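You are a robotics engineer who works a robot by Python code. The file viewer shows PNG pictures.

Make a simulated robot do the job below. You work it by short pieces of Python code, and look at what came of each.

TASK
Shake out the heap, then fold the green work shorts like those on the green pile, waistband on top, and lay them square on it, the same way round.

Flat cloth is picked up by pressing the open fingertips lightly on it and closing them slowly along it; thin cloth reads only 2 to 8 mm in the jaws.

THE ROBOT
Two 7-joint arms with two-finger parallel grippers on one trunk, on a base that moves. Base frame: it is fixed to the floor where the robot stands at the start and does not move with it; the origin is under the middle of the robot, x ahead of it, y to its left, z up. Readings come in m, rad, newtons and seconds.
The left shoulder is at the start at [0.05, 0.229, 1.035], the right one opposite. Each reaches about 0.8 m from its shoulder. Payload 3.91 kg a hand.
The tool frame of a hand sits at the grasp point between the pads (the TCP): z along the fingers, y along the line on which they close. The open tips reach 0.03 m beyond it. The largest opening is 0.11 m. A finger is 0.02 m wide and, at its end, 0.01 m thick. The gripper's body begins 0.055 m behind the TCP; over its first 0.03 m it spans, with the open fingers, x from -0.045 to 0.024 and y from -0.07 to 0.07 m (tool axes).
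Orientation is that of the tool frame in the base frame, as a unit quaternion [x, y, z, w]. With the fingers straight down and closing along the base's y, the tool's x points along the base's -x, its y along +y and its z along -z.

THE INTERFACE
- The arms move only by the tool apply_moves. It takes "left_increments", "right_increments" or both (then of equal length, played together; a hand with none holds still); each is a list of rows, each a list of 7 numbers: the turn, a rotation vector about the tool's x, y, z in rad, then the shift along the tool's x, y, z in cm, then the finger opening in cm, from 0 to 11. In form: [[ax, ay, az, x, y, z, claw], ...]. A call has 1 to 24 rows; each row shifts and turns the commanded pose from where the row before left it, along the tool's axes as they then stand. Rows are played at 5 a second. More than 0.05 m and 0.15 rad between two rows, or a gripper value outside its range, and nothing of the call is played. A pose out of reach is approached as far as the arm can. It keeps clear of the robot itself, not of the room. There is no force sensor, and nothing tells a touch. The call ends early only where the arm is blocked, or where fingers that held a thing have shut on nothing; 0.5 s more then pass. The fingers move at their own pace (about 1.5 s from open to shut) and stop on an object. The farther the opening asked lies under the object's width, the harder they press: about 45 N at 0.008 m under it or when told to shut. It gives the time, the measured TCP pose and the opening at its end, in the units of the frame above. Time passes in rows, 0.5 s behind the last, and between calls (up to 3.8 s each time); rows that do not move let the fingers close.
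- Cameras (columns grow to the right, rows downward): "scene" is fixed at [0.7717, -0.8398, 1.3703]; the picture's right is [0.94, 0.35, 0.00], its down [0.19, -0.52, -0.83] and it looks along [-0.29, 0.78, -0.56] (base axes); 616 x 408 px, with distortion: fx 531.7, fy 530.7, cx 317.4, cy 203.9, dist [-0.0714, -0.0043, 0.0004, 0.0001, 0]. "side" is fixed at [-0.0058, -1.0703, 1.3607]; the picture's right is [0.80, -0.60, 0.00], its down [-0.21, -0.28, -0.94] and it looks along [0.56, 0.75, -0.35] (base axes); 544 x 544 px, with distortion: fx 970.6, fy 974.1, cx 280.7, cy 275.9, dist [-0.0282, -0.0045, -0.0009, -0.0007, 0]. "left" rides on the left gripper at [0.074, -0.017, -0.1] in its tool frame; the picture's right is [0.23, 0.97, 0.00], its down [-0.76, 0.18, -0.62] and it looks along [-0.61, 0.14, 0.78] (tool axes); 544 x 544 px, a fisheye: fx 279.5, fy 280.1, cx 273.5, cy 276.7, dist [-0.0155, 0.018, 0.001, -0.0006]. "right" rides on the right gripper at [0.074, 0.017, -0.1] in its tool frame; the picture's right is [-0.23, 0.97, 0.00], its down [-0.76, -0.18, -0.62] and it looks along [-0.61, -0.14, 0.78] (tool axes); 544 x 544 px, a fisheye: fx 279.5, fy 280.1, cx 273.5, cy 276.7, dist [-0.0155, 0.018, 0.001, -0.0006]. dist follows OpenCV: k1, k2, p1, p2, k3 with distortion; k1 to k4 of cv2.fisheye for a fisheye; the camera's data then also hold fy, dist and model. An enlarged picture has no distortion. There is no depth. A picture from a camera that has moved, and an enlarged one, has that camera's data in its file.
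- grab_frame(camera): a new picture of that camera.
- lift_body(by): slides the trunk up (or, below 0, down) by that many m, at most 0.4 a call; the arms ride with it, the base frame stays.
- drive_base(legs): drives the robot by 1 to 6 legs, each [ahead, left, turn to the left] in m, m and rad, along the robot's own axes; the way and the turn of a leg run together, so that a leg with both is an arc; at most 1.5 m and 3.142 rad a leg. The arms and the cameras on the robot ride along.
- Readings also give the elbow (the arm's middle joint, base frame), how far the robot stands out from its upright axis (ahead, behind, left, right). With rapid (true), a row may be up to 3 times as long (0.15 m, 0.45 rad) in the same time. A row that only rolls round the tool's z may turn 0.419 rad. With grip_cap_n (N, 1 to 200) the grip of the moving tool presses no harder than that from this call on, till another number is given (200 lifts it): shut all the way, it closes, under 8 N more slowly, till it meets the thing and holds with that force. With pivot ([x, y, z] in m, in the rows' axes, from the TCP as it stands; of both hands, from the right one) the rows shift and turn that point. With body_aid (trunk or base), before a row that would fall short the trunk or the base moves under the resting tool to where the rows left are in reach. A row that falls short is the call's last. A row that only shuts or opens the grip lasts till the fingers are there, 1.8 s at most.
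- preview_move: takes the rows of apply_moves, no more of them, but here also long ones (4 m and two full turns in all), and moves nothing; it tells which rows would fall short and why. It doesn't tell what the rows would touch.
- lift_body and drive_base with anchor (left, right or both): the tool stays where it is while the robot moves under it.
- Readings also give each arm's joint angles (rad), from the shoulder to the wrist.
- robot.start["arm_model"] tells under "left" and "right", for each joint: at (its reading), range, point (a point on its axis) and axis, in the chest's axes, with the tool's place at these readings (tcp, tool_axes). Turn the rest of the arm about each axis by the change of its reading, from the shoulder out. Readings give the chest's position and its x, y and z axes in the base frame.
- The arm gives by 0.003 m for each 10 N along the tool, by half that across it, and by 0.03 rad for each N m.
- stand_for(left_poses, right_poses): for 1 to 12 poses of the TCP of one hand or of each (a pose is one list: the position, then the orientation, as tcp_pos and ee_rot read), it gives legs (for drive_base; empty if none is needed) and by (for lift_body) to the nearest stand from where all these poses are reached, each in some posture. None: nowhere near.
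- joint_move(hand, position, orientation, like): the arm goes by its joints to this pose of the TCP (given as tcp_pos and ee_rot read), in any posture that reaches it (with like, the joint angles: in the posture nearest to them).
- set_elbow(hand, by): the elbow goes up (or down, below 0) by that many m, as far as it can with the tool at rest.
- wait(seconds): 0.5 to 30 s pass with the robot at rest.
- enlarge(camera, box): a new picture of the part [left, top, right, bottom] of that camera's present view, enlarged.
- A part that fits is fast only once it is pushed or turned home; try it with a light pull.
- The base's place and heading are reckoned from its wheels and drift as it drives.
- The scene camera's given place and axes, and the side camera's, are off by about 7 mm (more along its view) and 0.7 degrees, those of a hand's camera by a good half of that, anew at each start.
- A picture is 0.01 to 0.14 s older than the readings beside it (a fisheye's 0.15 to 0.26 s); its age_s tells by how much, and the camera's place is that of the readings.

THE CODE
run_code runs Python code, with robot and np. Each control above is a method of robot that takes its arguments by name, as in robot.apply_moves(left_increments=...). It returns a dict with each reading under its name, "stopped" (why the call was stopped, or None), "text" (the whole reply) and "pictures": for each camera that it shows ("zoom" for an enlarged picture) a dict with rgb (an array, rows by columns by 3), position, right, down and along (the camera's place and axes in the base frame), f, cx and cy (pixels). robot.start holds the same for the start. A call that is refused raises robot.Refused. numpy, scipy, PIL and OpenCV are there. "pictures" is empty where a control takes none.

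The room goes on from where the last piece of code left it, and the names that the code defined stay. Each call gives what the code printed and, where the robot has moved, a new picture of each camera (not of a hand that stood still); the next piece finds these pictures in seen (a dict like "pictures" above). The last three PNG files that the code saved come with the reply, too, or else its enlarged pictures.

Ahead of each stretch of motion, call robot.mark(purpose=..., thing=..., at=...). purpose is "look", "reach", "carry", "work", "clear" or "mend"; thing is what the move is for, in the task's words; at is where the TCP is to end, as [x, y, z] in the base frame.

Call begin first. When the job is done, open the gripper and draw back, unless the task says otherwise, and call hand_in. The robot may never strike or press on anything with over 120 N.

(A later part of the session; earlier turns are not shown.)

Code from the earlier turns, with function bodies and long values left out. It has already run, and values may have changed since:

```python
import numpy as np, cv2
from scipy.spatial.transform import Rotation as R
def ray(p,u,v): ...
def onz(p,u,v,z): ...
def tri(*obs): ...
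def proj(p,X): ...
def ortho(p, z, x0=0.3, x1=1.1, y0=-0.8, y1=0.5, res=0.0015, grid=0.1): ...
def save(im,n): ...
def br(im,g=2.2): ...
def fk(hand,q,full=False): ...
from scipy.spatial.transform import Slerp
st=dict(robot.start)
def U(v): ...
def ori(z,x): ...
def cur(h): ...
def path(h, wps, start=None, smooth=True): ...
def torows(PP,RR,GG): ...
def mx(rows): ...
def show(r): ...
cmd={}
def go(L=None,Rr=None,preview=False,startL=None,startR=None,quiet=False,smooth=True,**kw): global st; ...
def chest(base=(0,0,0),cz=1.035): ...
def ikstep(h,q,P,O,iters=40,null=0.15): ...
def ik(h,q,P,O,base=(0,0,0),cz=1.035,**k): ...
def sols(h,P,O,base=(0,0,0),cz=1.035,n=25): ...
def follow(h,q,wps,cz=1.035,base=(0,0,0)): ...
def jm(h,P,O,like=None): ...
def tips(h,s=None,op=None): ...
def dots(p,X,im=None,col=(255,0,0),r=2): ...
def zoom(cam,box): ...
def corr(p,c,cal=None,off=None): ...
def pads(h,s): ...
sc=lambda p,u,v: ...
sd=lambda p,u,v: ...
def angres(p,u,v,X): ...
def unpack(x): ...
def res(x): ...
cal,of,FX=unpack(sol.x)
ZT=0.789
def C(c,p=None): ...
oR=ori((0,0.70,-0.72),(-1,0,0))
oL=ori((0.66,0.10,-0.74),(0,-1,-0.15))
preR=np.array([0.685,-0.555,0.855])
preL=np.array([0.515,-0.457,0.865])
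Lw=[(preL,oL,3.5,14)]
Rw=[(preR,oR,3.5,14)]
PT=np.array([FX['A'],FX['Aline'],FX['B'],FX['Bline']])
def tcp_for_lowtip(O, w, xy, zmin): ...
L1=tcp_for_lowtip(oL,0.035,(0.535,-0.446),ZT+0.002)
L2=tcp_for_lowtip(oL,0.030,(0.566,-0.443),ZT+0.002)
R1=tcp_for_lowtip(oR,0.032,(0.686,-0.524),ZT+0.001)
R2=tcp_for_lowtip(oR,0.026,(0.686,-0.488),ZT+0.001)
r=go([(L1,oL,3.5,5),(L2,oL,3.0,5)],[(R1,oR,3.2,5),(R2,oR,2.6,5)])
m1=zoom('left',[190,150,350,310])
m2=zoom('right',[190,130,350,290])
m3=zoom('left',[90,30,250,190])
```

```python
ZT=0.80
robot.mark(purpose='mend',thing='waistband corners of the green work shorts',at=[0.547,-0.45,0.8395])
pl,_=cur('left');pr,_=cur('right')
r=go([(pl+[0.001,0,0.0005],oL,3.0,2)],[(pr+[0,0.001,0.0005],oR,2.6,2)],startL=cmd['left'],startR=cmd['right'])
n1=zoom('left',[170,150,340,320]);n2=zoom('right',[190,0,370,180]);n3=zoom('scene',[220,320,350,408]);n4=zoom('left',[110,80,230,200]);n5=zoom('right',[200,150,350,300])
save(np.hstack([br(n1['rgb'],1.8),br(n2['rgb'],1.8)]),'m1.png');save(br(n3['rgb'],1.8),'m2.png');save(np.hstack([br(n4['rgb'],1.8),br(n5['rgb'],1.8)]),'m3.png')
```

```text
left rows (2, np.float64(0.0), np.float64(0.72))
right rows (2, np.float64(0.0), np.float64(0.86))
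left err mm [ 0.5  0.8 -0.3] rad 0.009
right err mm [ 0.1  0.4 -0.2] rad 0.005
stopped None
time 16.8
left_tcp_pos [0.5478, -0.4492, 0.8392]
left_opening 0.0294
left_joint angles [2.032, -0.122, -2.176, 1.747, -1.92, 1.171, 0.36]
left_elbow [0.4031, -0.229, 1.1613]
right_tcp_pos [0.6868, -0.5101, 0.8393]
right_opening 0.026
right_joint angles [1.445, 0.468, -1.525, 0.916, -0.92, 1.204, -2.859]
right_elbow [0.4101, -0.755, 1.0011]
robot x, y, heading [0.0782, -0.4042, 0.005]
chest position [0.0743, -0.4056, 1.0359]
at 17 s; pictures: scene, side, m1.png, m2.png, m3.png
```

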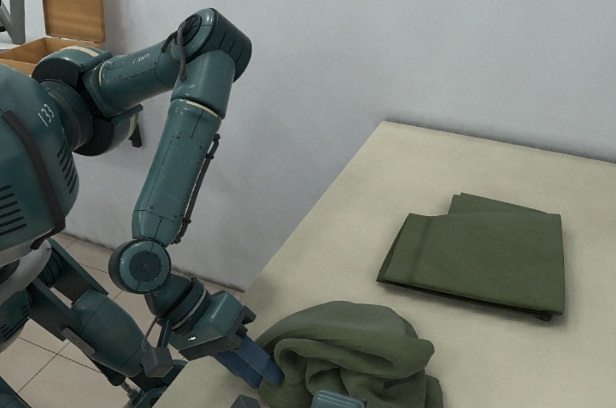

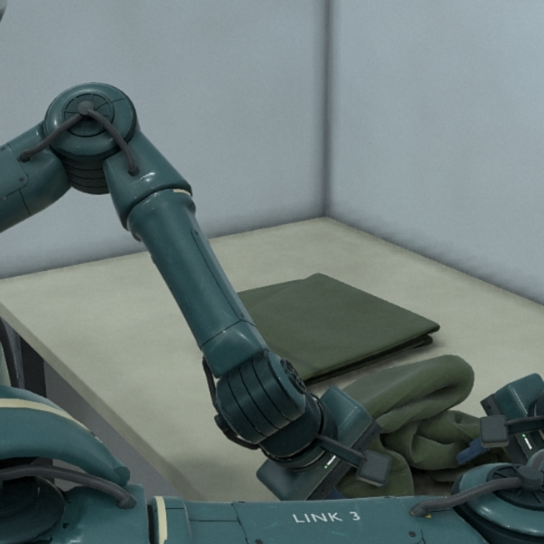

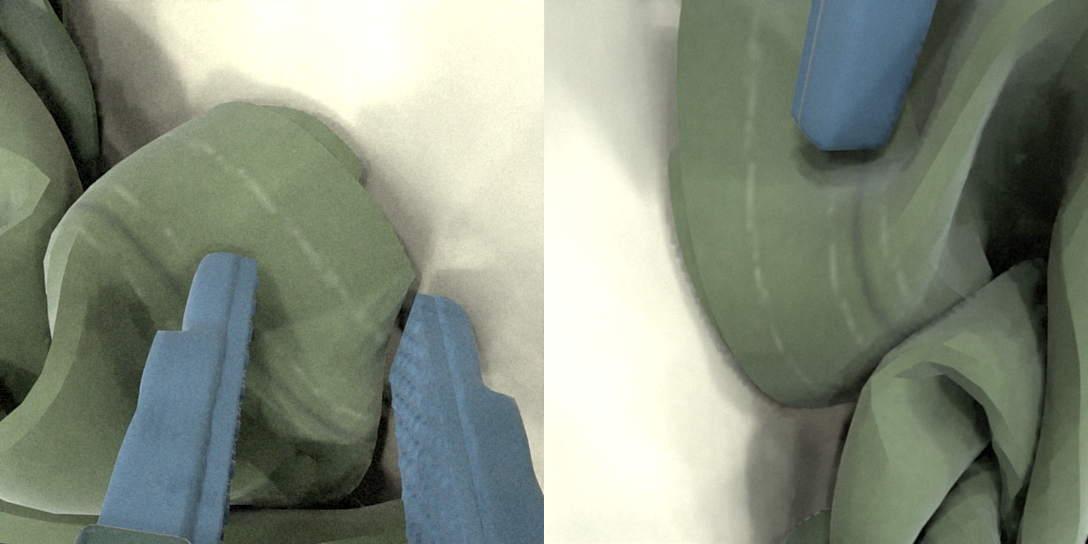

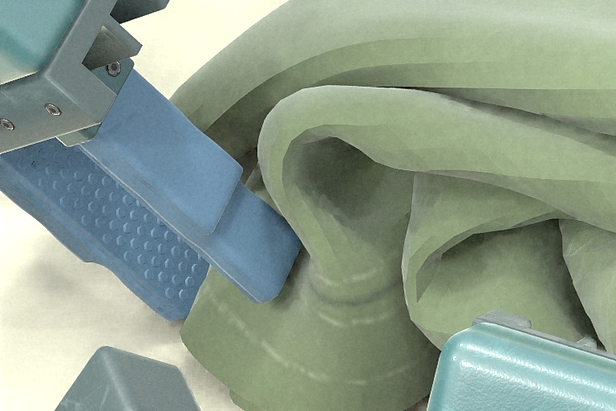

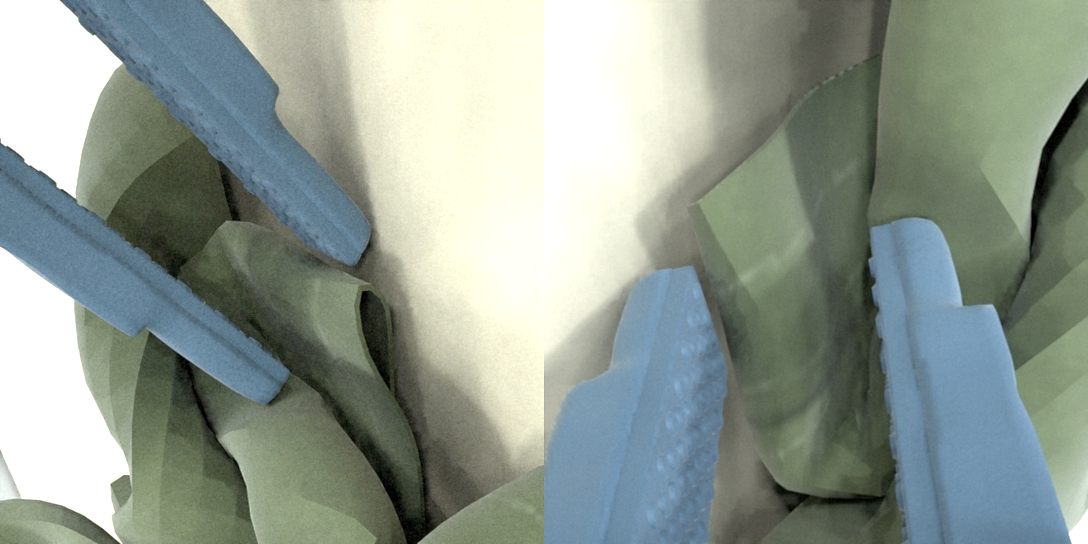

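```python
def tcp_tips(O,w,xy,zmin):
    c=O.apply([0,0,0.03])
    low=min(O.apply([x,s*(w/2+t),0.03])[2] for x in(-0.009,0.009) for t in(0,0.008) for s in(-1,1))
    return np.array([xy[0]-c[0],xy[1]-c[1],zmin-low])
oL2=ori((0.14,0,-0.99),(-0.08,-1,0))
La=tcp_tips(oL2,0.042,(0.571,-0.453),ZT+0.012);Lb=tcp_tips(oL2,0.042,(0.571,-0.453),ZT-0.0005)
Lc=tcp_tips(oL2,0.01,(0.566,-0.453),ZT-0.0005)
print(La,Lb,Lc)
robot.mark(purpose='reach',thing='near waistband corner of the green work shorts',at=[float(x) for x in Lb])
r=go([(La,oL2,4.2,5),(Lb,oL2,4.2,3)],startL=cmd['left'])
n1=zoom('left',[170,150,350,330]);n2=zoom('right',[170,0,370,200]);n3=zoom('scene',[220,320,350,408])
save(np.hstack([br(n1['rgb'],1.8),br(n2['rgb'],1.8)]),'m1.png');save(br(n3['rgb'],1.8),'m2.png')
```

```text
[ 0.5668 -0.453   0.8459] [ 0.5668 -0.453   0.8334] [ 0.5618 -0.453   0.8311]
left rows (8, np.float64(0.119), np.float64(0.69))
left err mm [-0.1  0.3 -0.2] rad 0.006
stopped None
time 19.4
left_tcp_pos [0.5667, -0.4527, 0.8332]
left_opening 0.0422
left_joint angles [1.833, 0.012, -1.977, 1.356, -1.356, 1.21, -0.374]
left_elbow [0.4252, -0.1899, 1.1092]
right_tcp_pos [0.6866, -0.5109, 0.8391]
right_opening 0.026
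right_joint angles [1.442, 0.469, -1.524, 0.916, -0.918, 1.204, -2.862]
right_elbow [0.4091, -0.7561, 1.001]
robot x, y, heading [0.0779, -0.4044, 0.004]
chest position [0.0741, -0.4058, 1.0364]
at 19 s; pictures: scene, left, side, m1.png, m2.png
```

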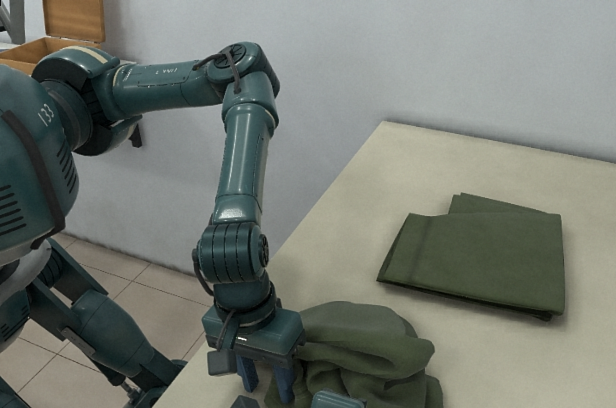

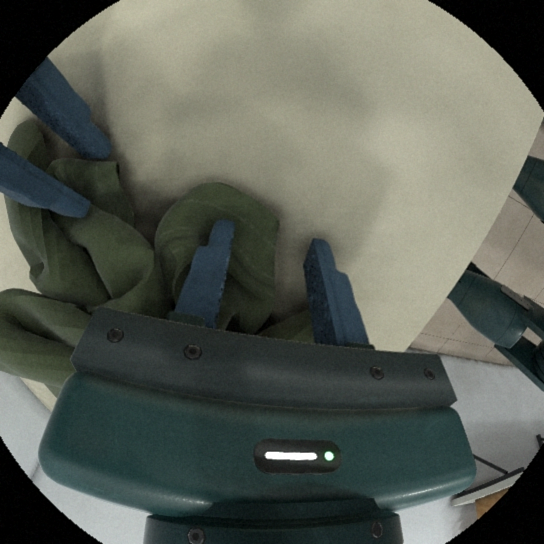

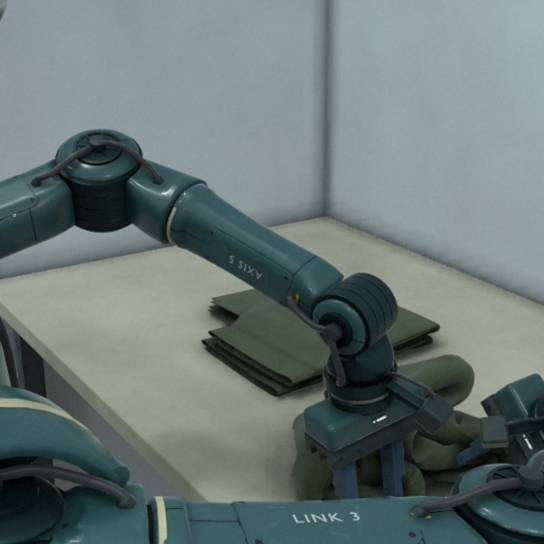

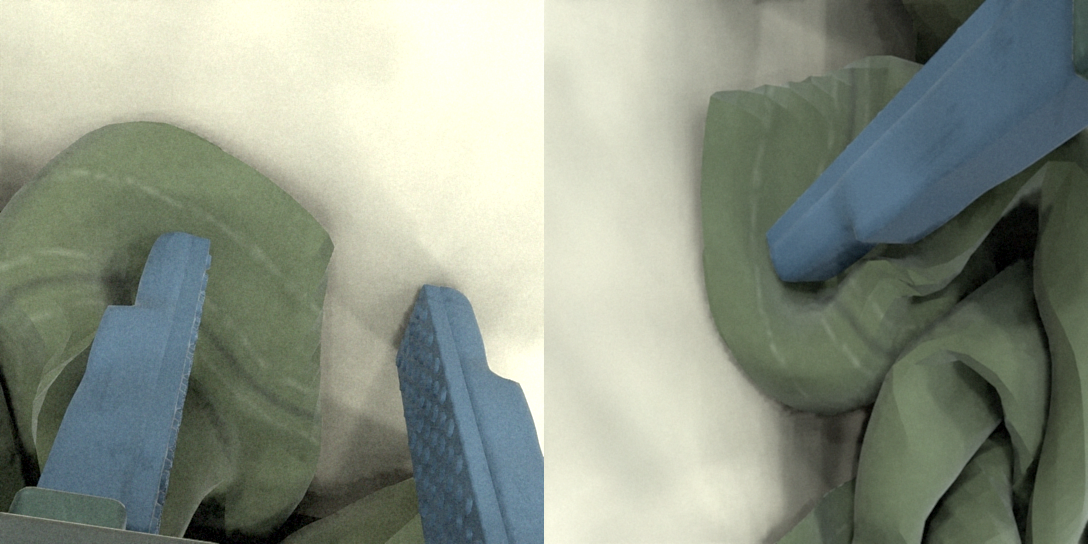

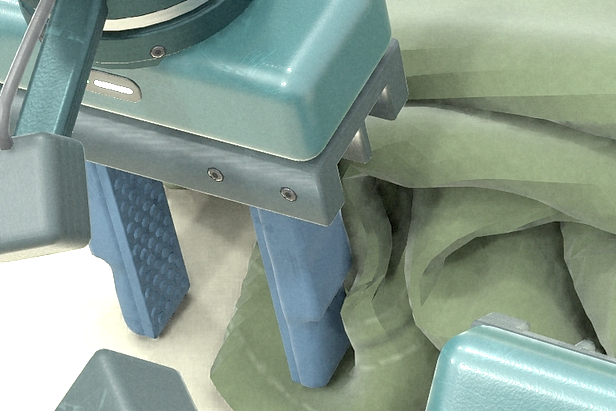

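```python
robot.mark(purpose='reach',thing='near waistband corner of the green work shorts',at=[0.567,-0.453,0.831])
Lc=tcp_tips(oL2,0.01,(0.571,-0.453),ZT-0.0005)
r=go([(Lc,oL2,1.5,8),(Lc,oL2,0,1),(Lc,oL2,0,1)],startL=cmd['left'])
n1=zoom('left',[180,160,360,340]);n2=zoom('right',[170,0,370,200]);n3=zoom('scene',[220,320,350,408])
save(np.hstack([br(n1['rgb'],1.8),br(n2['rgb'],1.8)]),'m1.png');save(br(n3['rgb'],1.8),'m2.png')
```

```text
left rows (10, np.float64(0.0), np.float64(0.05))
left err mm [0.8 0.4 2.1] rad 0.01
stopped None
time 27.0
left_tcp_pos [0.5676, -0.4526, 0.8332]
left_opening 0.0073
left_joint angles [1.833, 0.016, -1.977, 1.358, -1.363, 1.204, -0.377]
left_elbow [0.425, -0.189, 1.1089]
right_tcp_pos [0.6864, -0.5109, 0.8392]
right_opening 0.026
right_joint angles [1.442, 0.469, -1.524, 0.916, -0.918, 1.204, -2.862]
right_elbow [0.4091, -0.7561, 1.001]
robot x, y, heading [0.0779, -0.4044, 0.004]
chest position [0.0739, -0.4057, 1.0364]
at 27 s; pictures: scene, left, side, m1.png, m2.png
```

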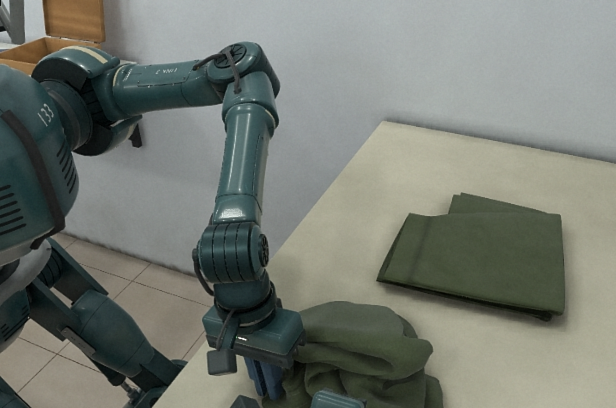

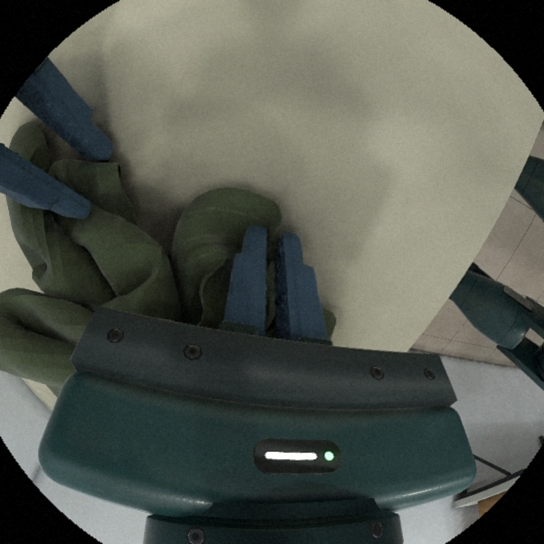

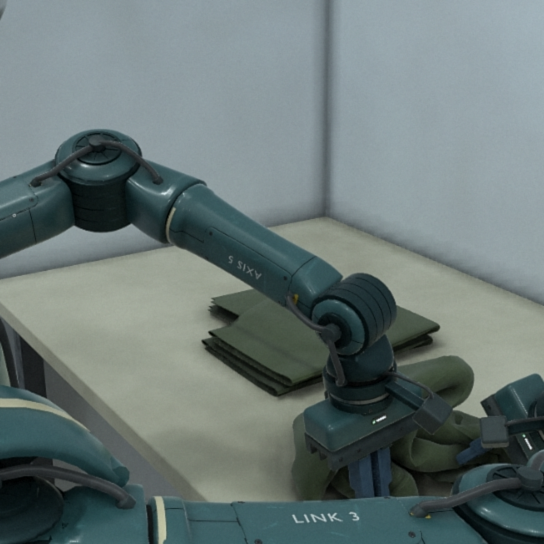

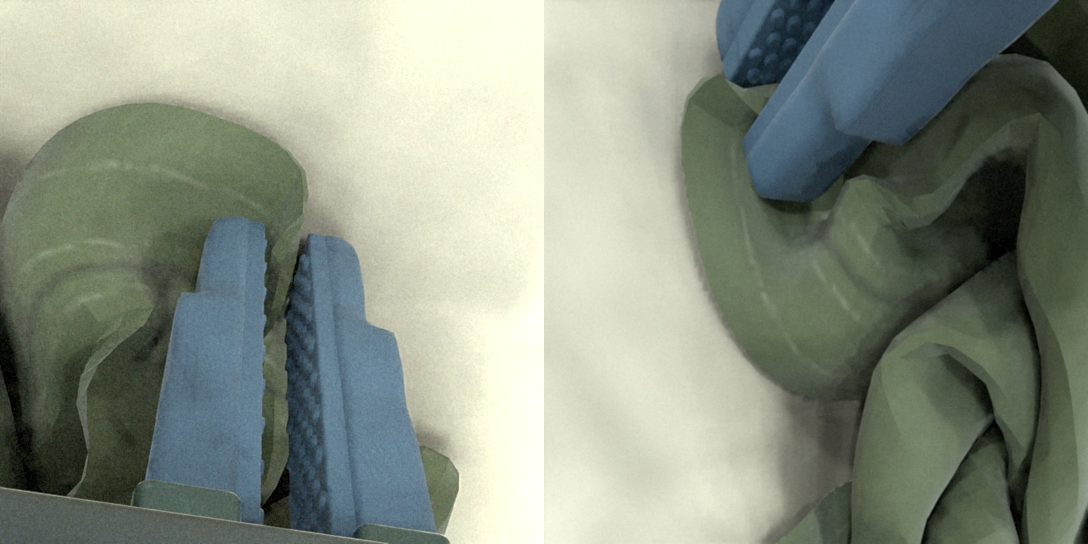

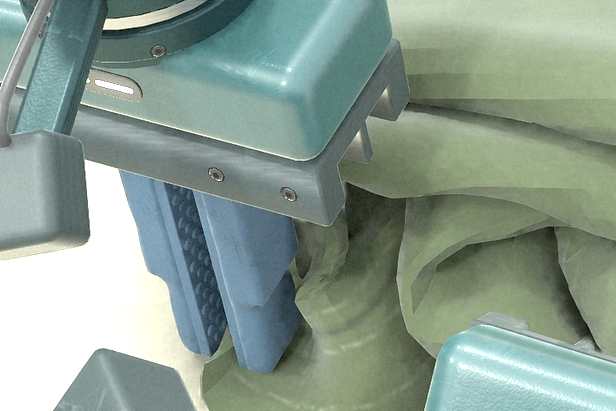

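```python
robot.mark(purpose='work',thing='near waistband corner of the green work shorts',at=[0.54,-0.40,0.93])
oR2=ori((0.10,0.16,-0.98),(-1,0,0))
Ra=tcp_tips(oR2,0.036,(0.686,-0.502),ZT+0.022)
print(Ra)
r=go([(Lc+[-0.005,0.005,0.04],oL2,0,4),([0.54,-0.40,0.93],ori((0.2,-0.05,-0.98),(-0.3,-1,0)),0,6)],[(cmd['right'][0],oR,2.6,4),(Ra,oR2,3.6,6)],startL=cmd['left'],startR=cmd['right'])
n1=zoom('left',[130,110,390,370]);n2=zoom('right',[170,130,370,330])
save(np.hstack([br(n1['rgb'],1.8),br(n2['rgb'],1.8)]),'m1.png')
```

```text
[ 0.683  -0.5068  0.8565]
left rows (10, np.float64(0.037), np.float64(1.59))
right rows (10, np.float64(0.103), np.float64(0.46))
left err mm [ 0.6  0.6 -1.2] rad 0.007
right err mm [ 0.6  0.1 -0.2] rad 0.003
stopped None
time 29.7
left_tcp_pos [0.5406, -0.3994, 0.9288]
left_opening 0.0034
left_joint angles [2.037, 0.26, -1.885, 1.653, -1.316, 1.271, -0.545]
left_elbow [0.3978, -0.1139, 1.167]
right_tcp_pos [0.6836, -0.5067, 0.8563]
right_opening 0.0344
right_joint angles [1.724, 0.323, -1.854, 1.052, -1.267, 1.262, -2.447]
right_elbow [0.4231, -0.7139, 1.0761]
robot x, y, heading [0.0779, -0.4044, 0.004]
chest position [0.0743, -0.4057, 1.0358]
at 30 s; pictures: scene, right, left, side, m1.png
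```

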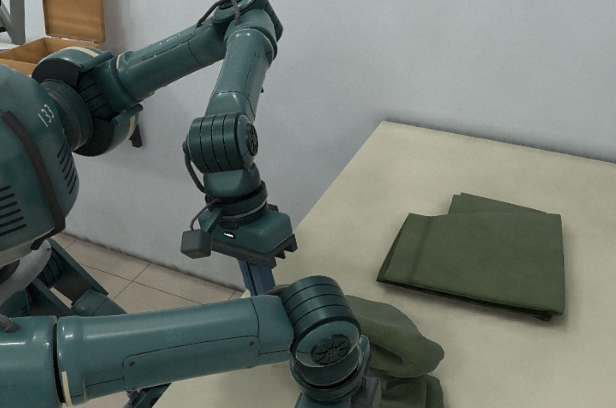

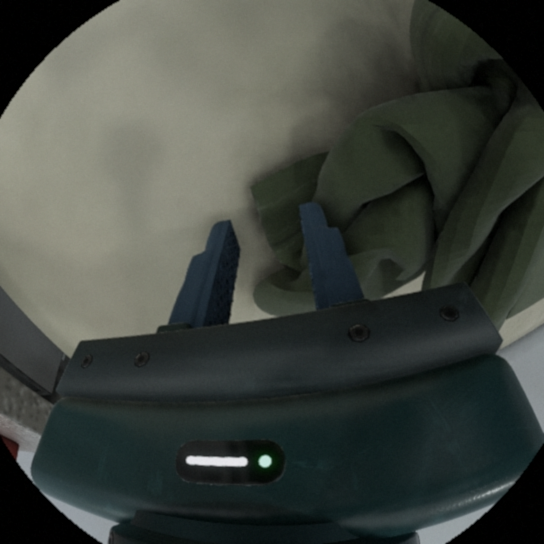

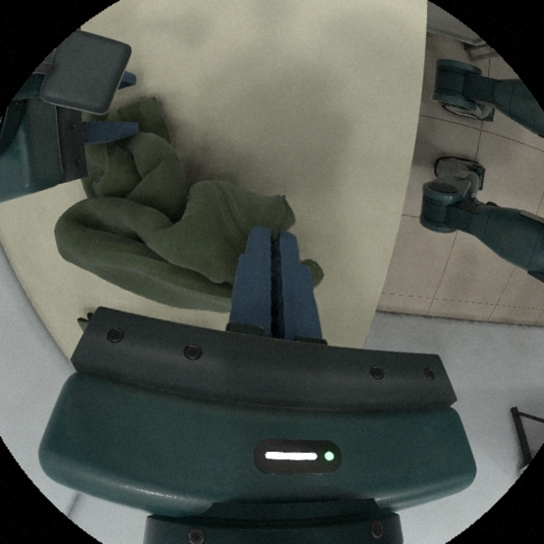

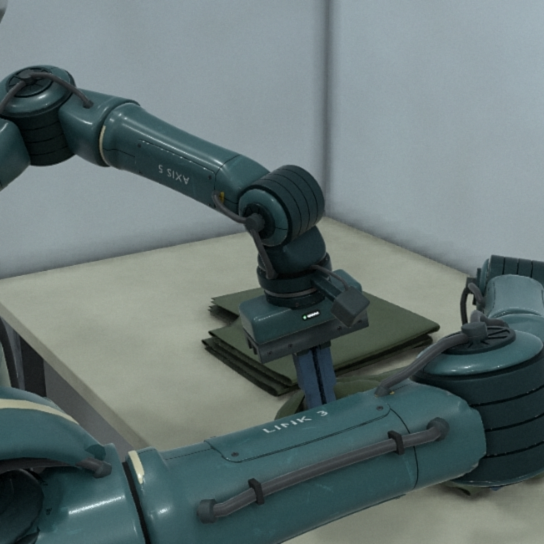

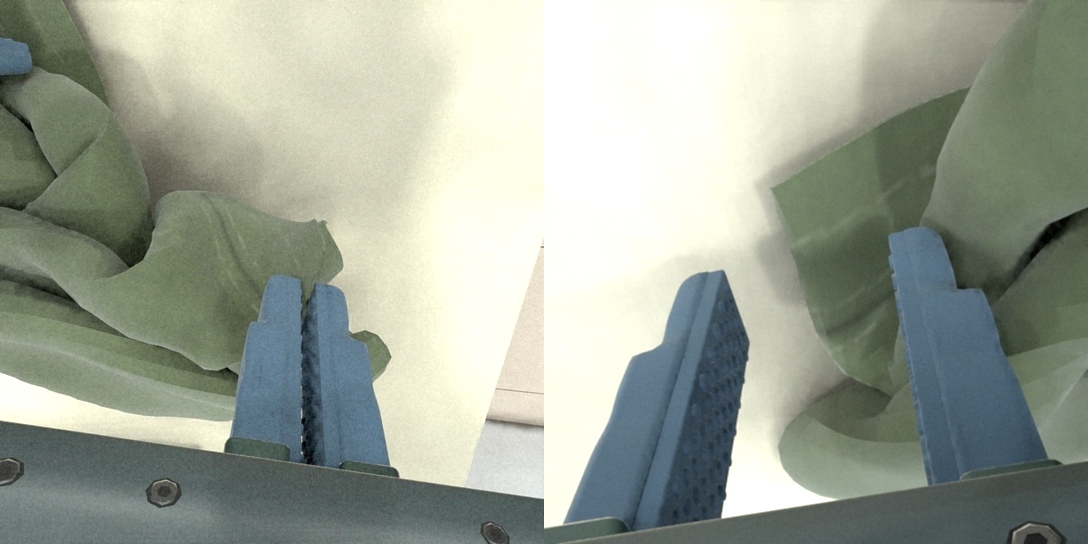

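```python
n3=zoom('left',[100,70,220,190]);save(br(n3['rgb'],1.8),'m2.png')
c2=C('right',n2)
for z in (0.806,0.812): print(z,[np.round(onz(c2,u,v,z),4) for u,v in [(228,187),(280,360),(428,88)]])
print('fold',[np.round(onz(c2,u,v,0.822),4) for u,v in [(377,225),(392,160)]])
print(tips('right'))
```

```text
0.806 [array([ 0.6705, -0.5052,  0.806 ]), array([ 0.7228, -0.5051,  0.806 ]), array([ 0.6622, -0.458 ,  0.806 ])]
0.812 [array([ 0.6678, -0.5052,  0.812 ]), array([ 0.7179, -0.5051,  0.812 ]), array([ 0.6599, -0.46  ,  0.812 ])]
fold [array([ 0.6812, -0.4764,  0.822 ]), array([ 0.6679, -0.4716,  0.822 ])]
[[ 0.6966 -0.5191  0.8251]
 [ 0.6767 -0.5187  0.8231]
 [ 0.6966 -0.529   0.8235]
 [ 0.6767 -0.5286  0.8215]
 [ 0.6966 -0.4851  0.8306]
 [ 0.6768 -0.4848  0.8286]
 [ 0.6967 -0.4753  0.8322]
 [ 0.6768 -0.4749  0.8302]]
at 30 s; pictures: m2.png
```

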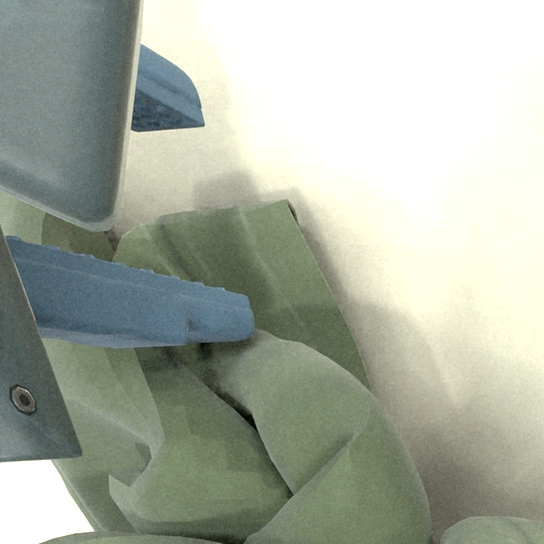

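```python
oR3=ori((0.05,0.07,-1),(-1,0,0))
Rb=tcp_tips(oR3,0.038,(0.685,-0.504),ZT+0.013);Rc=tcp_tips(oR3,0.046,(0.685,-0.491),ZT+0.012);Rd=tcp_tips(oR3,0.046,(0.685,-0.491),ZT+0.001)
robot.mark(purpose='reach',thing='far waistband corner of the green work shorts',at=[float(x) for x in Rd])
r=go(None,[(Rb,oR3,3.8,2),(Rc,oR3,4.6,4),(Rd,oR3,4.6,3)],startR=cmd['right'])
n2=zoom('right',[170,130,370,330]);n3=zoom('left',[100,70,220,190])
save(np.hstack([br(n3['rgb'],1.8),br(n2['rgb'],1.8)]),'m1.png')
```

```text
right rows (9, np.float64(0.052), np.float64(0.74))
right err mm [ 0.1 -0.   2.3] rad 0.004
stopped None
time 31.8
left_tcp_pos [0.5402, -0.3996, 0.9289]
left_opening 0.0034
left_joint angles [2.037, 0.26, -1.885, 1.653, -1.316, 1.271, -0.543]
left_elbow [0.3978, -0.1139, 1.167]
right_tcp_pos [0.6836, -0.4931, 0.8358]
right_opening 0.0464
right_joint angles [1.689, 0.209, -1.881, 0.925, -1.279, 1.33, -2.463]
right_elbow [0.431, -0.6789, 1.0659]
robot x, y, heading [0.0779, -0.4044, 0.004]
chest position [0.0738, -0.4058, 1.0359]
at 32 s; pictures: scene, right, side, m1.png
```

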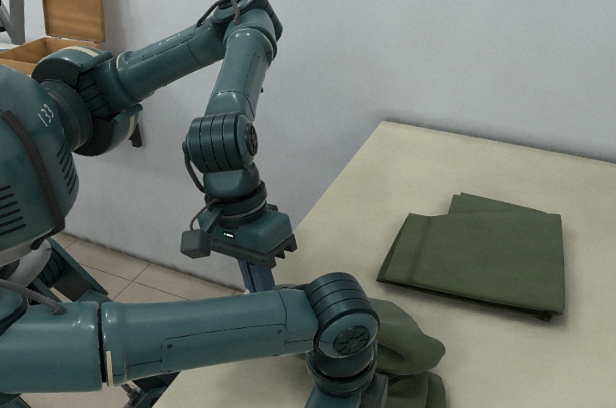

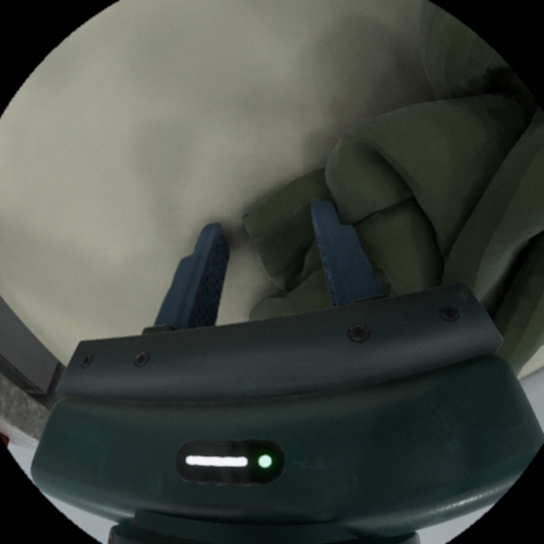

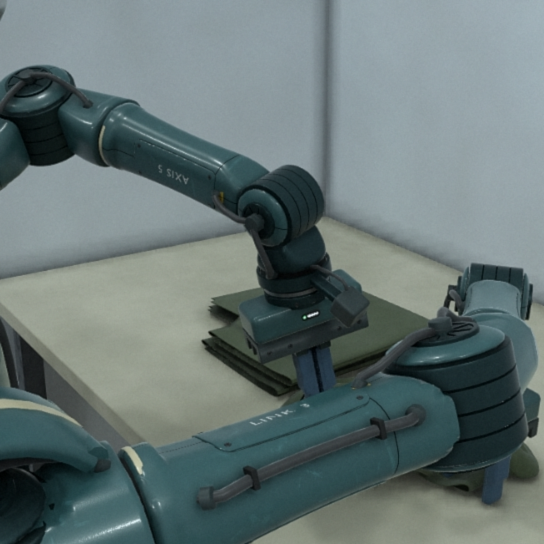

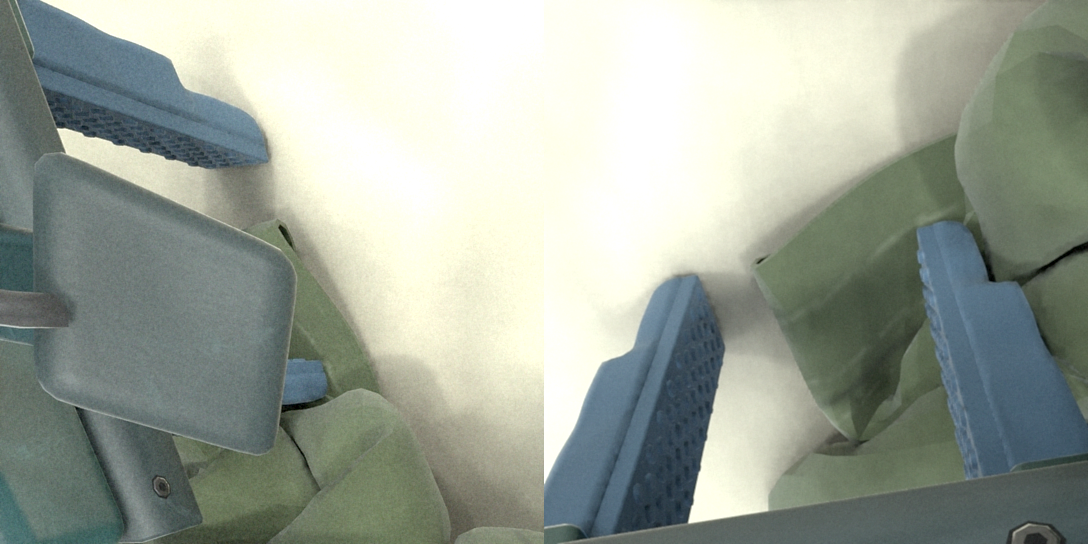

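```python
robot.mark(purpose='reach',thing='far waistband corner of the green work shorts',at=[0.684,-0.496,0.834])
Re=tcp_tips(oR3,0.01,(0.685,-0.494),ZT+0.0025)
r=go(None,[(Re,oR3,1.5,9),(Re,oR3,0,1),(Re,oR3,0,1)],startR=cmd['right'],quiet=True);print(st['right_opening'])
n1=zoom('right',[170,130,370,330])
robot.mark(purpose='work',thing='far waistband corner of the green work shorts',at=[0.68,-0.53,0.88])
r=go(None,[([0.68,-0.53,0.88],oR3,0,6)],startR=cmd['right'])
n2=zoom('right',[170,130,370,330])
save(np.hstack([br(n1['rgb'],1.8),br(n2['rgb'],1.8)]),'m1.png')
```

```text
right err mm [0.5 0.8 2.7] rad 0.003
0.0038
right rows (6, np.float64(0.0), np.float64(0.96))
right err mm [-0.1 -0.8 -0.4] rad 0.002
stopped None
time 46.6
left_tcp_pos [0.5406, -0.3996, 0.9285]
left_opening 0.0034
left_joint angles [2.035, 0.26, -1.887, 1.653, -1.318, 1.269, -0.543]
left_elbow [0.3978, -0.1139, 1.1681]
right_tcp_pos [0.6799, -0.5308, 0.8796]
right_opening 0.0036
right_joint angles [1.778, 0.312, -1.885, 1.009, -1.244, 1.389, -2.489]
right_elbow [0.4209, -0.7108, 1.0928]
robot x, y, heading [0.0779, -0.4044, 0.004]
chest position [0.0746, -0.4061, 1.0372]
at 47 s; pictures: scene, right, side, m1.png
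```

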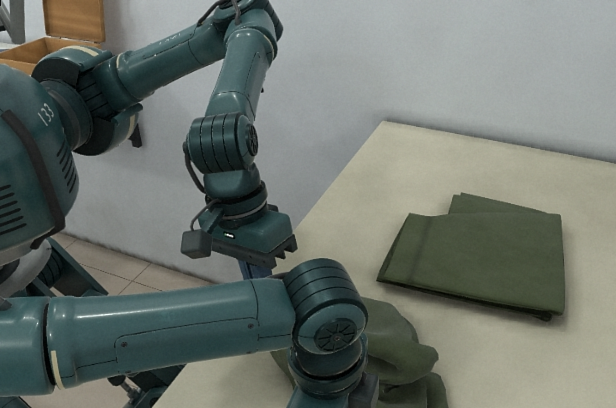

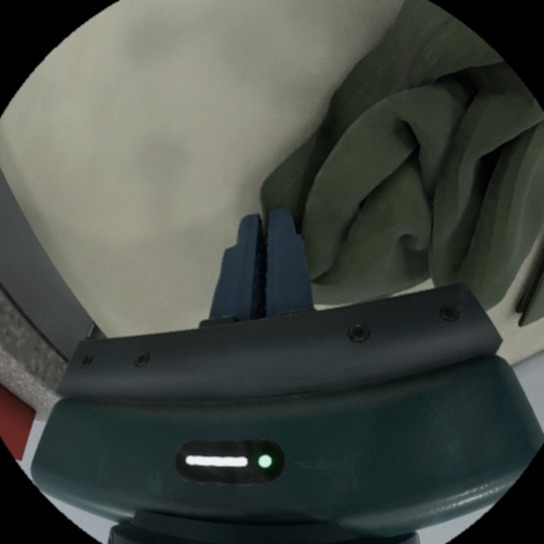

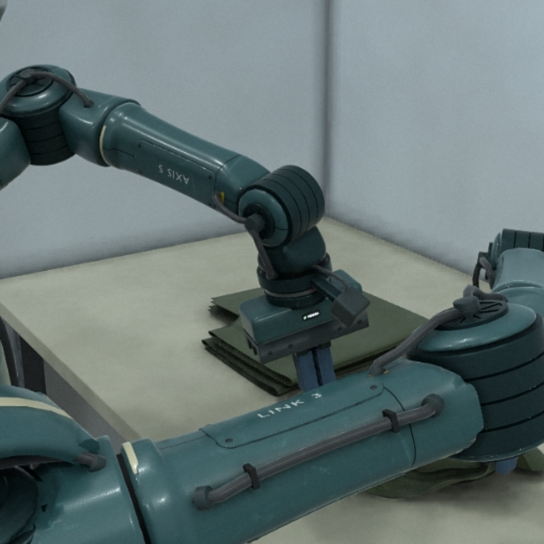

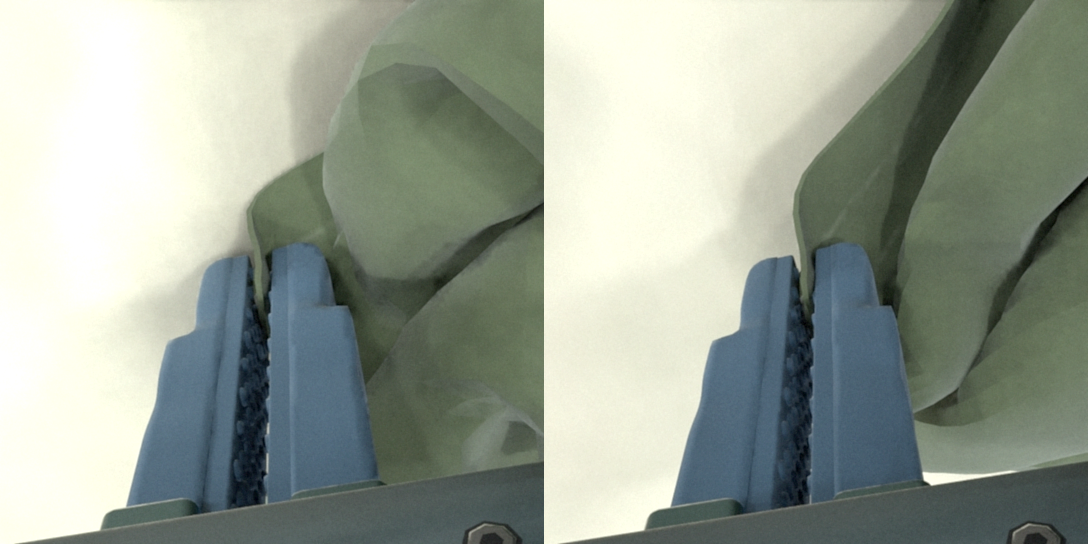

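```python
def T(tip,O): return np.array(tip,float)-O.apply([0,0,0.03])
def tip(h): p,o=cur(h);return p+o.apply([0,0,0.03])
hL=ori((0.35,-0.75,-0.5),(0,0,1));hR=ori((0.35,0.75,-0.5),(0,0,1))
def mid(a,b,s): return Slerp([0,1],R.concatenate([a,b]))(s)
mL=ori((0.35,-0.45,-0.8),(-1,-0.6,0.3));mR=ori((0.2,0.5,-0.84),(-1,0.45,0.3))
Lw=[(T([0.55,-0.375,1.08],mL),mL,0,10),(T([0.56,-0.35,1.37],hL),hL,0,14)]
Rw=[(T([0.62,-0.60,1.06],mR),mR,0,10),(T([0.56,-0.63,1.37],hR),hR,0,14)]
robot.mark(purpose='work',thing='heap (green work shorts)',at=[float(x) for x in Rw[-1][0]])
r=go(Lw,Rw,startL=cmd['left'],startR=cmd['right'],preview=True)
if 'fall short' not in r['text']: r=go(Lw,Rw,startL=cmd['left'],startR=cmd['right'])
```

```text
left rows (24, np.float64(0.102), np.float64(2.16))
right rows (24, np.float64(0.106), np.float64(2.41))
every row is in reach
left rows (24, np.float64(0.102), np.float64(2.16))
right rows (24, np.float64(0.106), np.float64(2.41))
left err mm [-0.  -2.5 -1. ] rad 0.01
right err mm [-0.7  3.4  0.2] rad 0.003
stopped None
time 52.0
left_tcp_pos [0.5491, -0.3292, 1.3845]
left_opening 0.0029
left_joint angles [2.416, 0.414, -1.449, 0.866, -0.761, 1.419, -0.311]
left_elbow [0.3151, -0.0699, 1.257]
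right_tcp_pos [0.5484, -0.6499, 1.3857]
right_opening 0.0036
right_joint angles [2.505, 0.581, -1.672, 0.614, -0.579, 1.712, -0.609]
right_elbow [0.2879, -0.7881, 1.2521]
robot x, y, heading [0.078, -0.4044, 0.004]
chest position [0.0749, -0.4062, 1.0367]
at 52 s; pictures: scene, right, left, side
```

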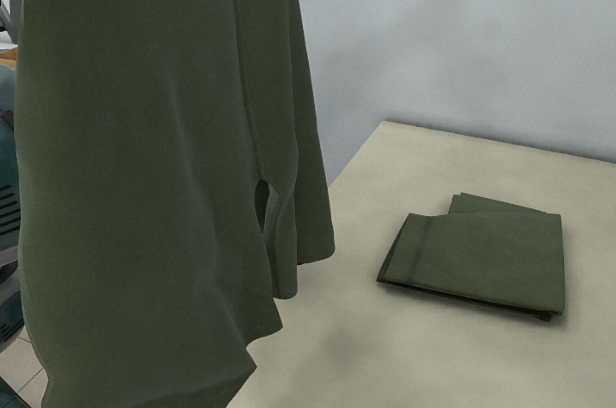

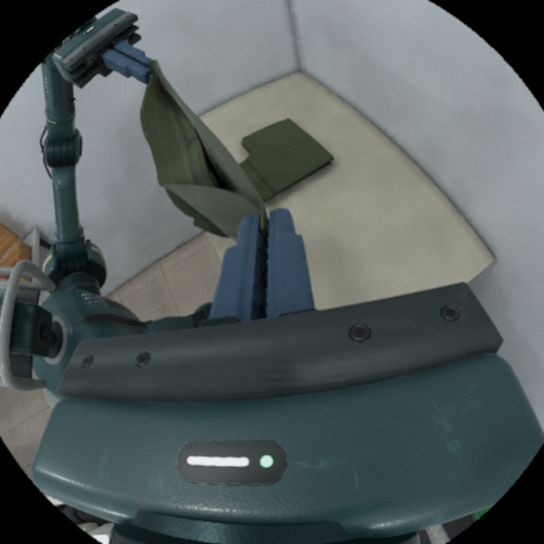

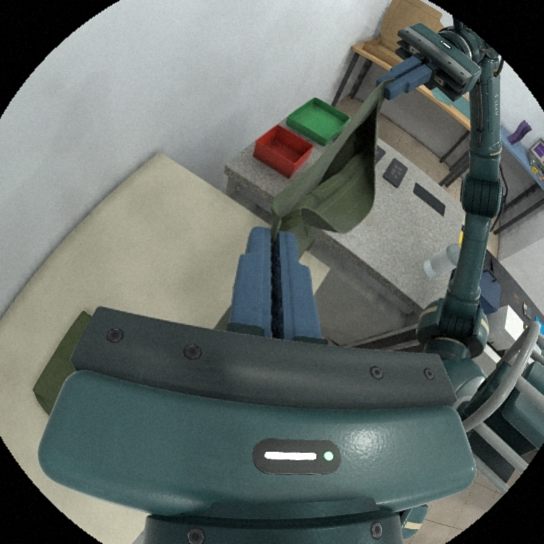

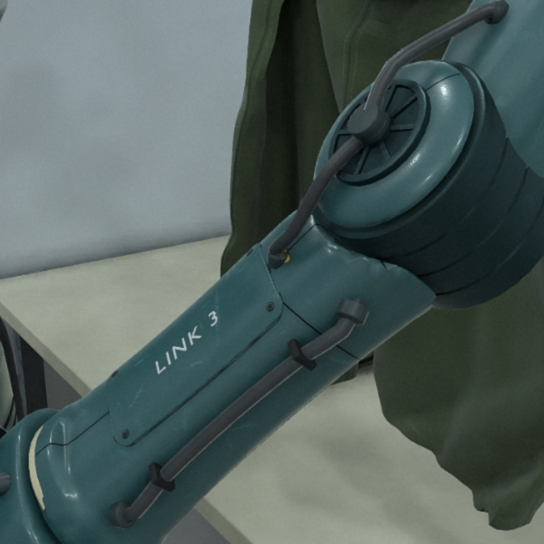

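```python
n1=zoom('right',[105,40,315,250]);n2=zoom('left',[230,65,420,255])
save(br(n1['rgb'],1.8),'m1.png');save(br(n2['rgb'],1.8),'m2.png')
print(tip('left'),tip('right'))
```

```text
[ 0.5599 -0.3526  1.3692] [ 0.5592 -0.6266  1.3702]
at 56 s; pictures: m1.png, m2.png
```

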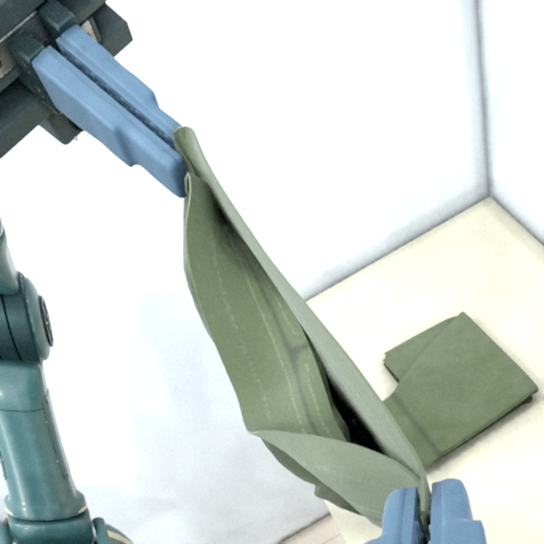

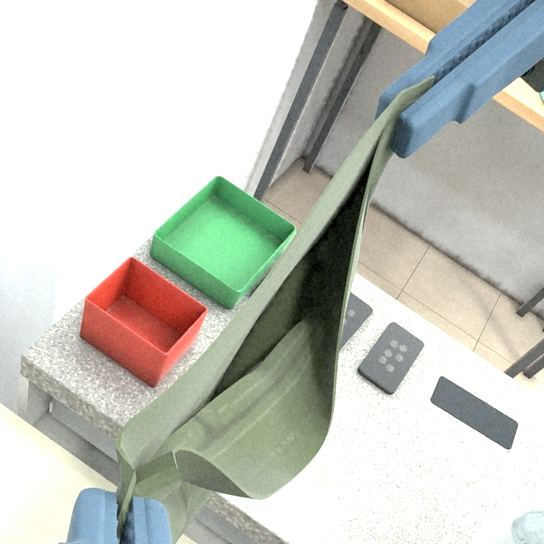

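```python
cR=C('right',n1);cL=C('left',n2)
eR=[(188,178),(184,240),(190,285),(215,350),(248,432),(300,433),(370,448),(410,468),(425,490)]
eL=[(135,470),(178,452),(220,480),(260,497),(300,475),(330,435),(338,370),(355,260),(375,180),(398,120)]
b=U(cL['position']-cR['position']);e1=U(np.cross(b,[0,0,1]));e2=np.cross(b,e1)
def ea(c,u,v): o,d=ray(c,u,v);return np.degrees(np.arctan2(d@e1,d@e2))
print([round(ea(cR,*p),1) for p in eR]);print([round(ea(cL,*p),1) for p in eL])
print(tri((cR,248,432),(cL,335,400)),tri((cR,188,178),(cL,178,452)),tri((cR,190,285),(cL,260,497)))
n3=zoom('right',[125,45,195,115]);n4=zoom('left',[255,180,345,270]);n5=zoom('right',[150,110,240,200]);n6=zoom('scene',[200,0,400,330])
save(np.hstack([br(n3['rgb'],2),br(n4['rgb'],1.6)]),'m1.png');save(br(n5['rgb'],2),'m2.png');save(br(n6['rgb'],2),'m3.png')
```

```text
[np.float64(5.7), np.float64(-3.3), np.float64(-7.3), np.float64(-9.4), np.float64(-11.4), np.float64(-3.7), np.float64(4.8), np.float64(8.2), np.float64(8.1)]
[np.float64(8.7), np.float64(5.6), np.float64(-1.0), np.float64(-6.6), np.float64(-9.7), np.float64(-10.7), np.float64(-7.1), np.float64(-0.0), np.float64(5.2), np.float64(8.5)]
(array([ 0.5126, -0.4931,  1.3238]), [0.004, 0.004]) (array([ 0.5566, -0.3772,  1.3801]), [0.0, 0.0]) (array([ 0.526 , -0.4021,  1.3512]), [0.0009, 0.0009])
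at 56 s; pictures: m1.png, m2.png, m3.png
```

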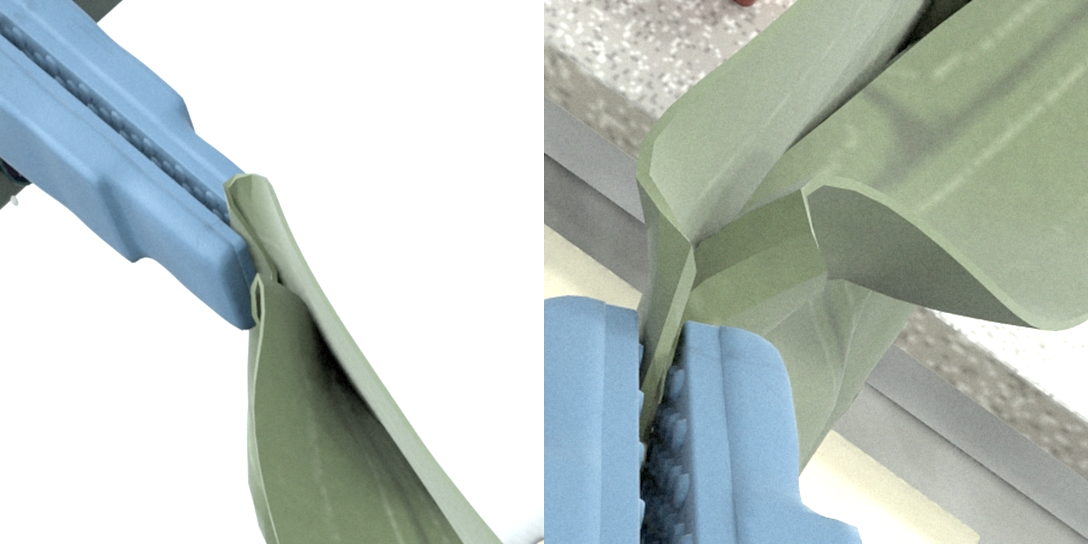

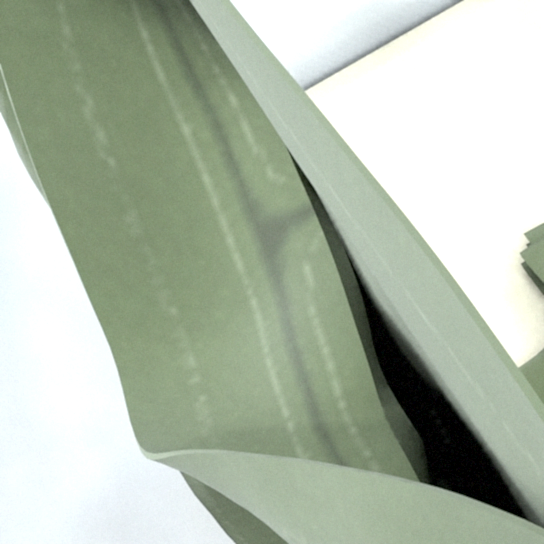

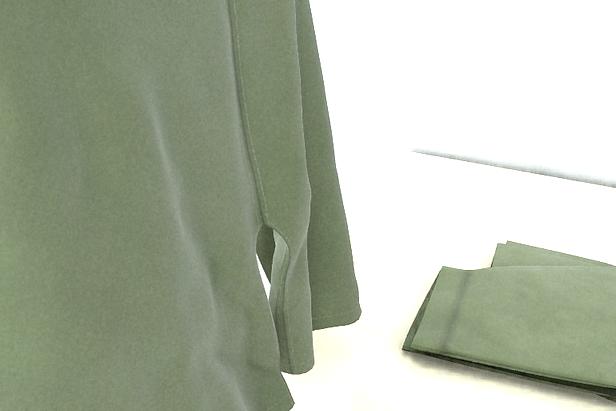

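```python
robot.mark(purpose='mend',thing='left waistband corner of the green work shorts',at=[0.55,-0.38,1.27])
r=robot.lift_body(by=0.12);st.update(r);show(r)
hL2=ori((0.35,-0.92,-0.15),(0,0,1))
Lw=[(T([0.56,-0.40,1.26],hL2),hL2,0,12)];Rw=[(T([0.56,-0.51,1.49],hR),hR,0,12)]
r=go(Lw,Rw,preview=True)
if 'fall short' not in r['text']:
    r=go(Lw,Rw,quiet=True)
    r=go([(cmd['left'][0],hL2,3,2),(T([0.53,-0.31,1.22],hL2),hL2,7,7)],startL=cmd['left'])
```

```text
stopped None
time 57.9
left_tcp_pos [0.5485, -0.3288, 1.5038]
left_opening 0.0029
left_joint angles [2.431, 0.421, -1.487, 0.878, -0.73, 1.403, -0.314]
left_elbow [0.312, -0.0681, 1.3789]
right_tcp_pos [0.5496, -0.6499, 1.505]
right_opening 0.0036
right_joint angles [2.51, 0.581, -1.695, 0.618, -0.564, 1.705, -0.614]
right_elbow [0.287, -0.7879, 1.373]
robot x, y, heading [0.0779, -0.4044, 0.004]
chest position [0.0751, -0.406, 1.157]
left rows (12, np.float64(0.032), np.float64(2.03))
right rows (12, np.float64(0.0), np.float64(0.97))
every row is in reach
left err mm [-0.3  4.2  0.8] rad 0.008
right err mm [ 0.5 -2.1 -1.1] rad 0.009
left rows (9, np.float64(0.0), np.float64(2.49))
left err mm [-0.5  4.   1.4] rad 0.011
stopped None
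time 64.4
left_tcp_pos [0.519, -0.2783, 1.2259]
left_opening 0.0699
left_joint angles [1.665, 1.201, -1.337, 2.051, -0.717, 0.538, -0.653]
left_elbow [0.2519, 0.1061, 1.1739]
right_tcp_pos [0.5494, -0.5356, 1.5049]
right_opening 0.0036
right_joint angles [2.506, 0.499, -1.658, 0.845, -0.588, 1.461, -0.426]
right_elbow [0.2941, -0.7651, 1.3819]
robot x, y, heading [0.0779, -0.4044, 0.004]
chest position [0.0748, -0.406, 1.1568]
at 65 s; pictures: scene, right, left, side
```

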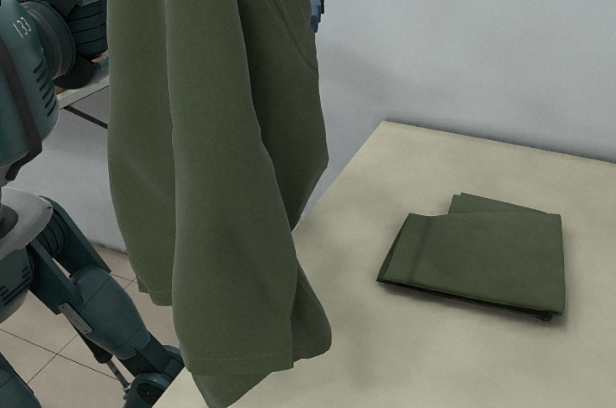

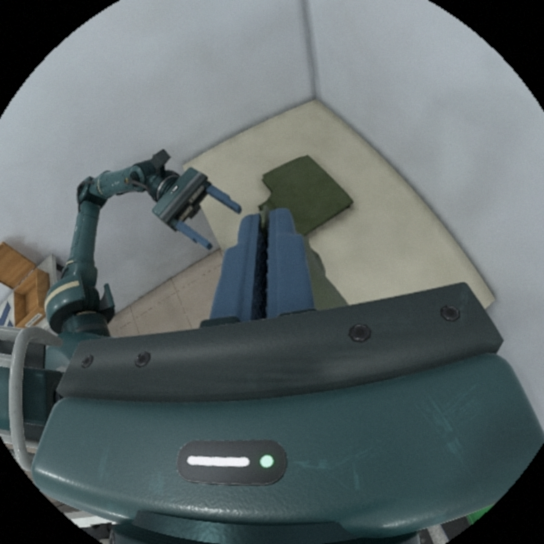

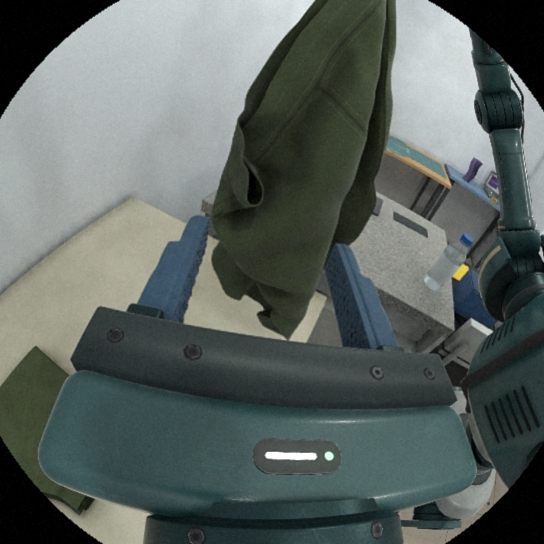

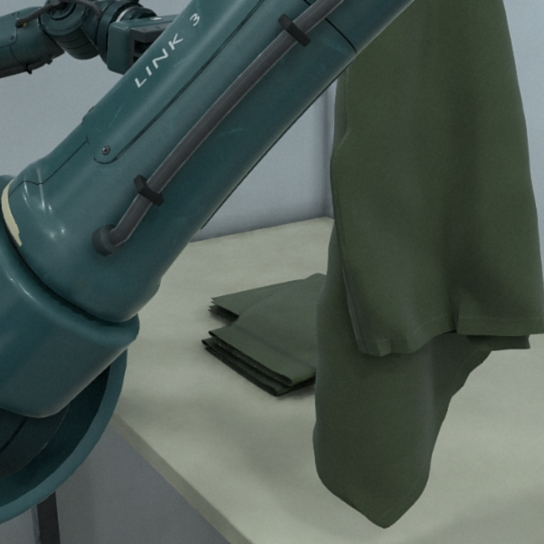

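```python
g1=robot.grab_frame(camera='left')['pictures']['left']
n1=zoom('left',[190,90,340,240]);n2=zoom('left',[190,0,410,220]);n3=zoom('scene',[200,0,380,120])
save(br(n1['rgb'],2.6),'m1.png');save(br(n2['rgb'],2.6),'m2.png');save(br(n3['rgb'],2.4),'m3.png')
print(np.abs(g1['rgb'].astype(float)-seen['left']['rgb']).mean())
```

```text
6.244656502306805
at 69 s; pictures: m1.png, m2.png, m3.png
```

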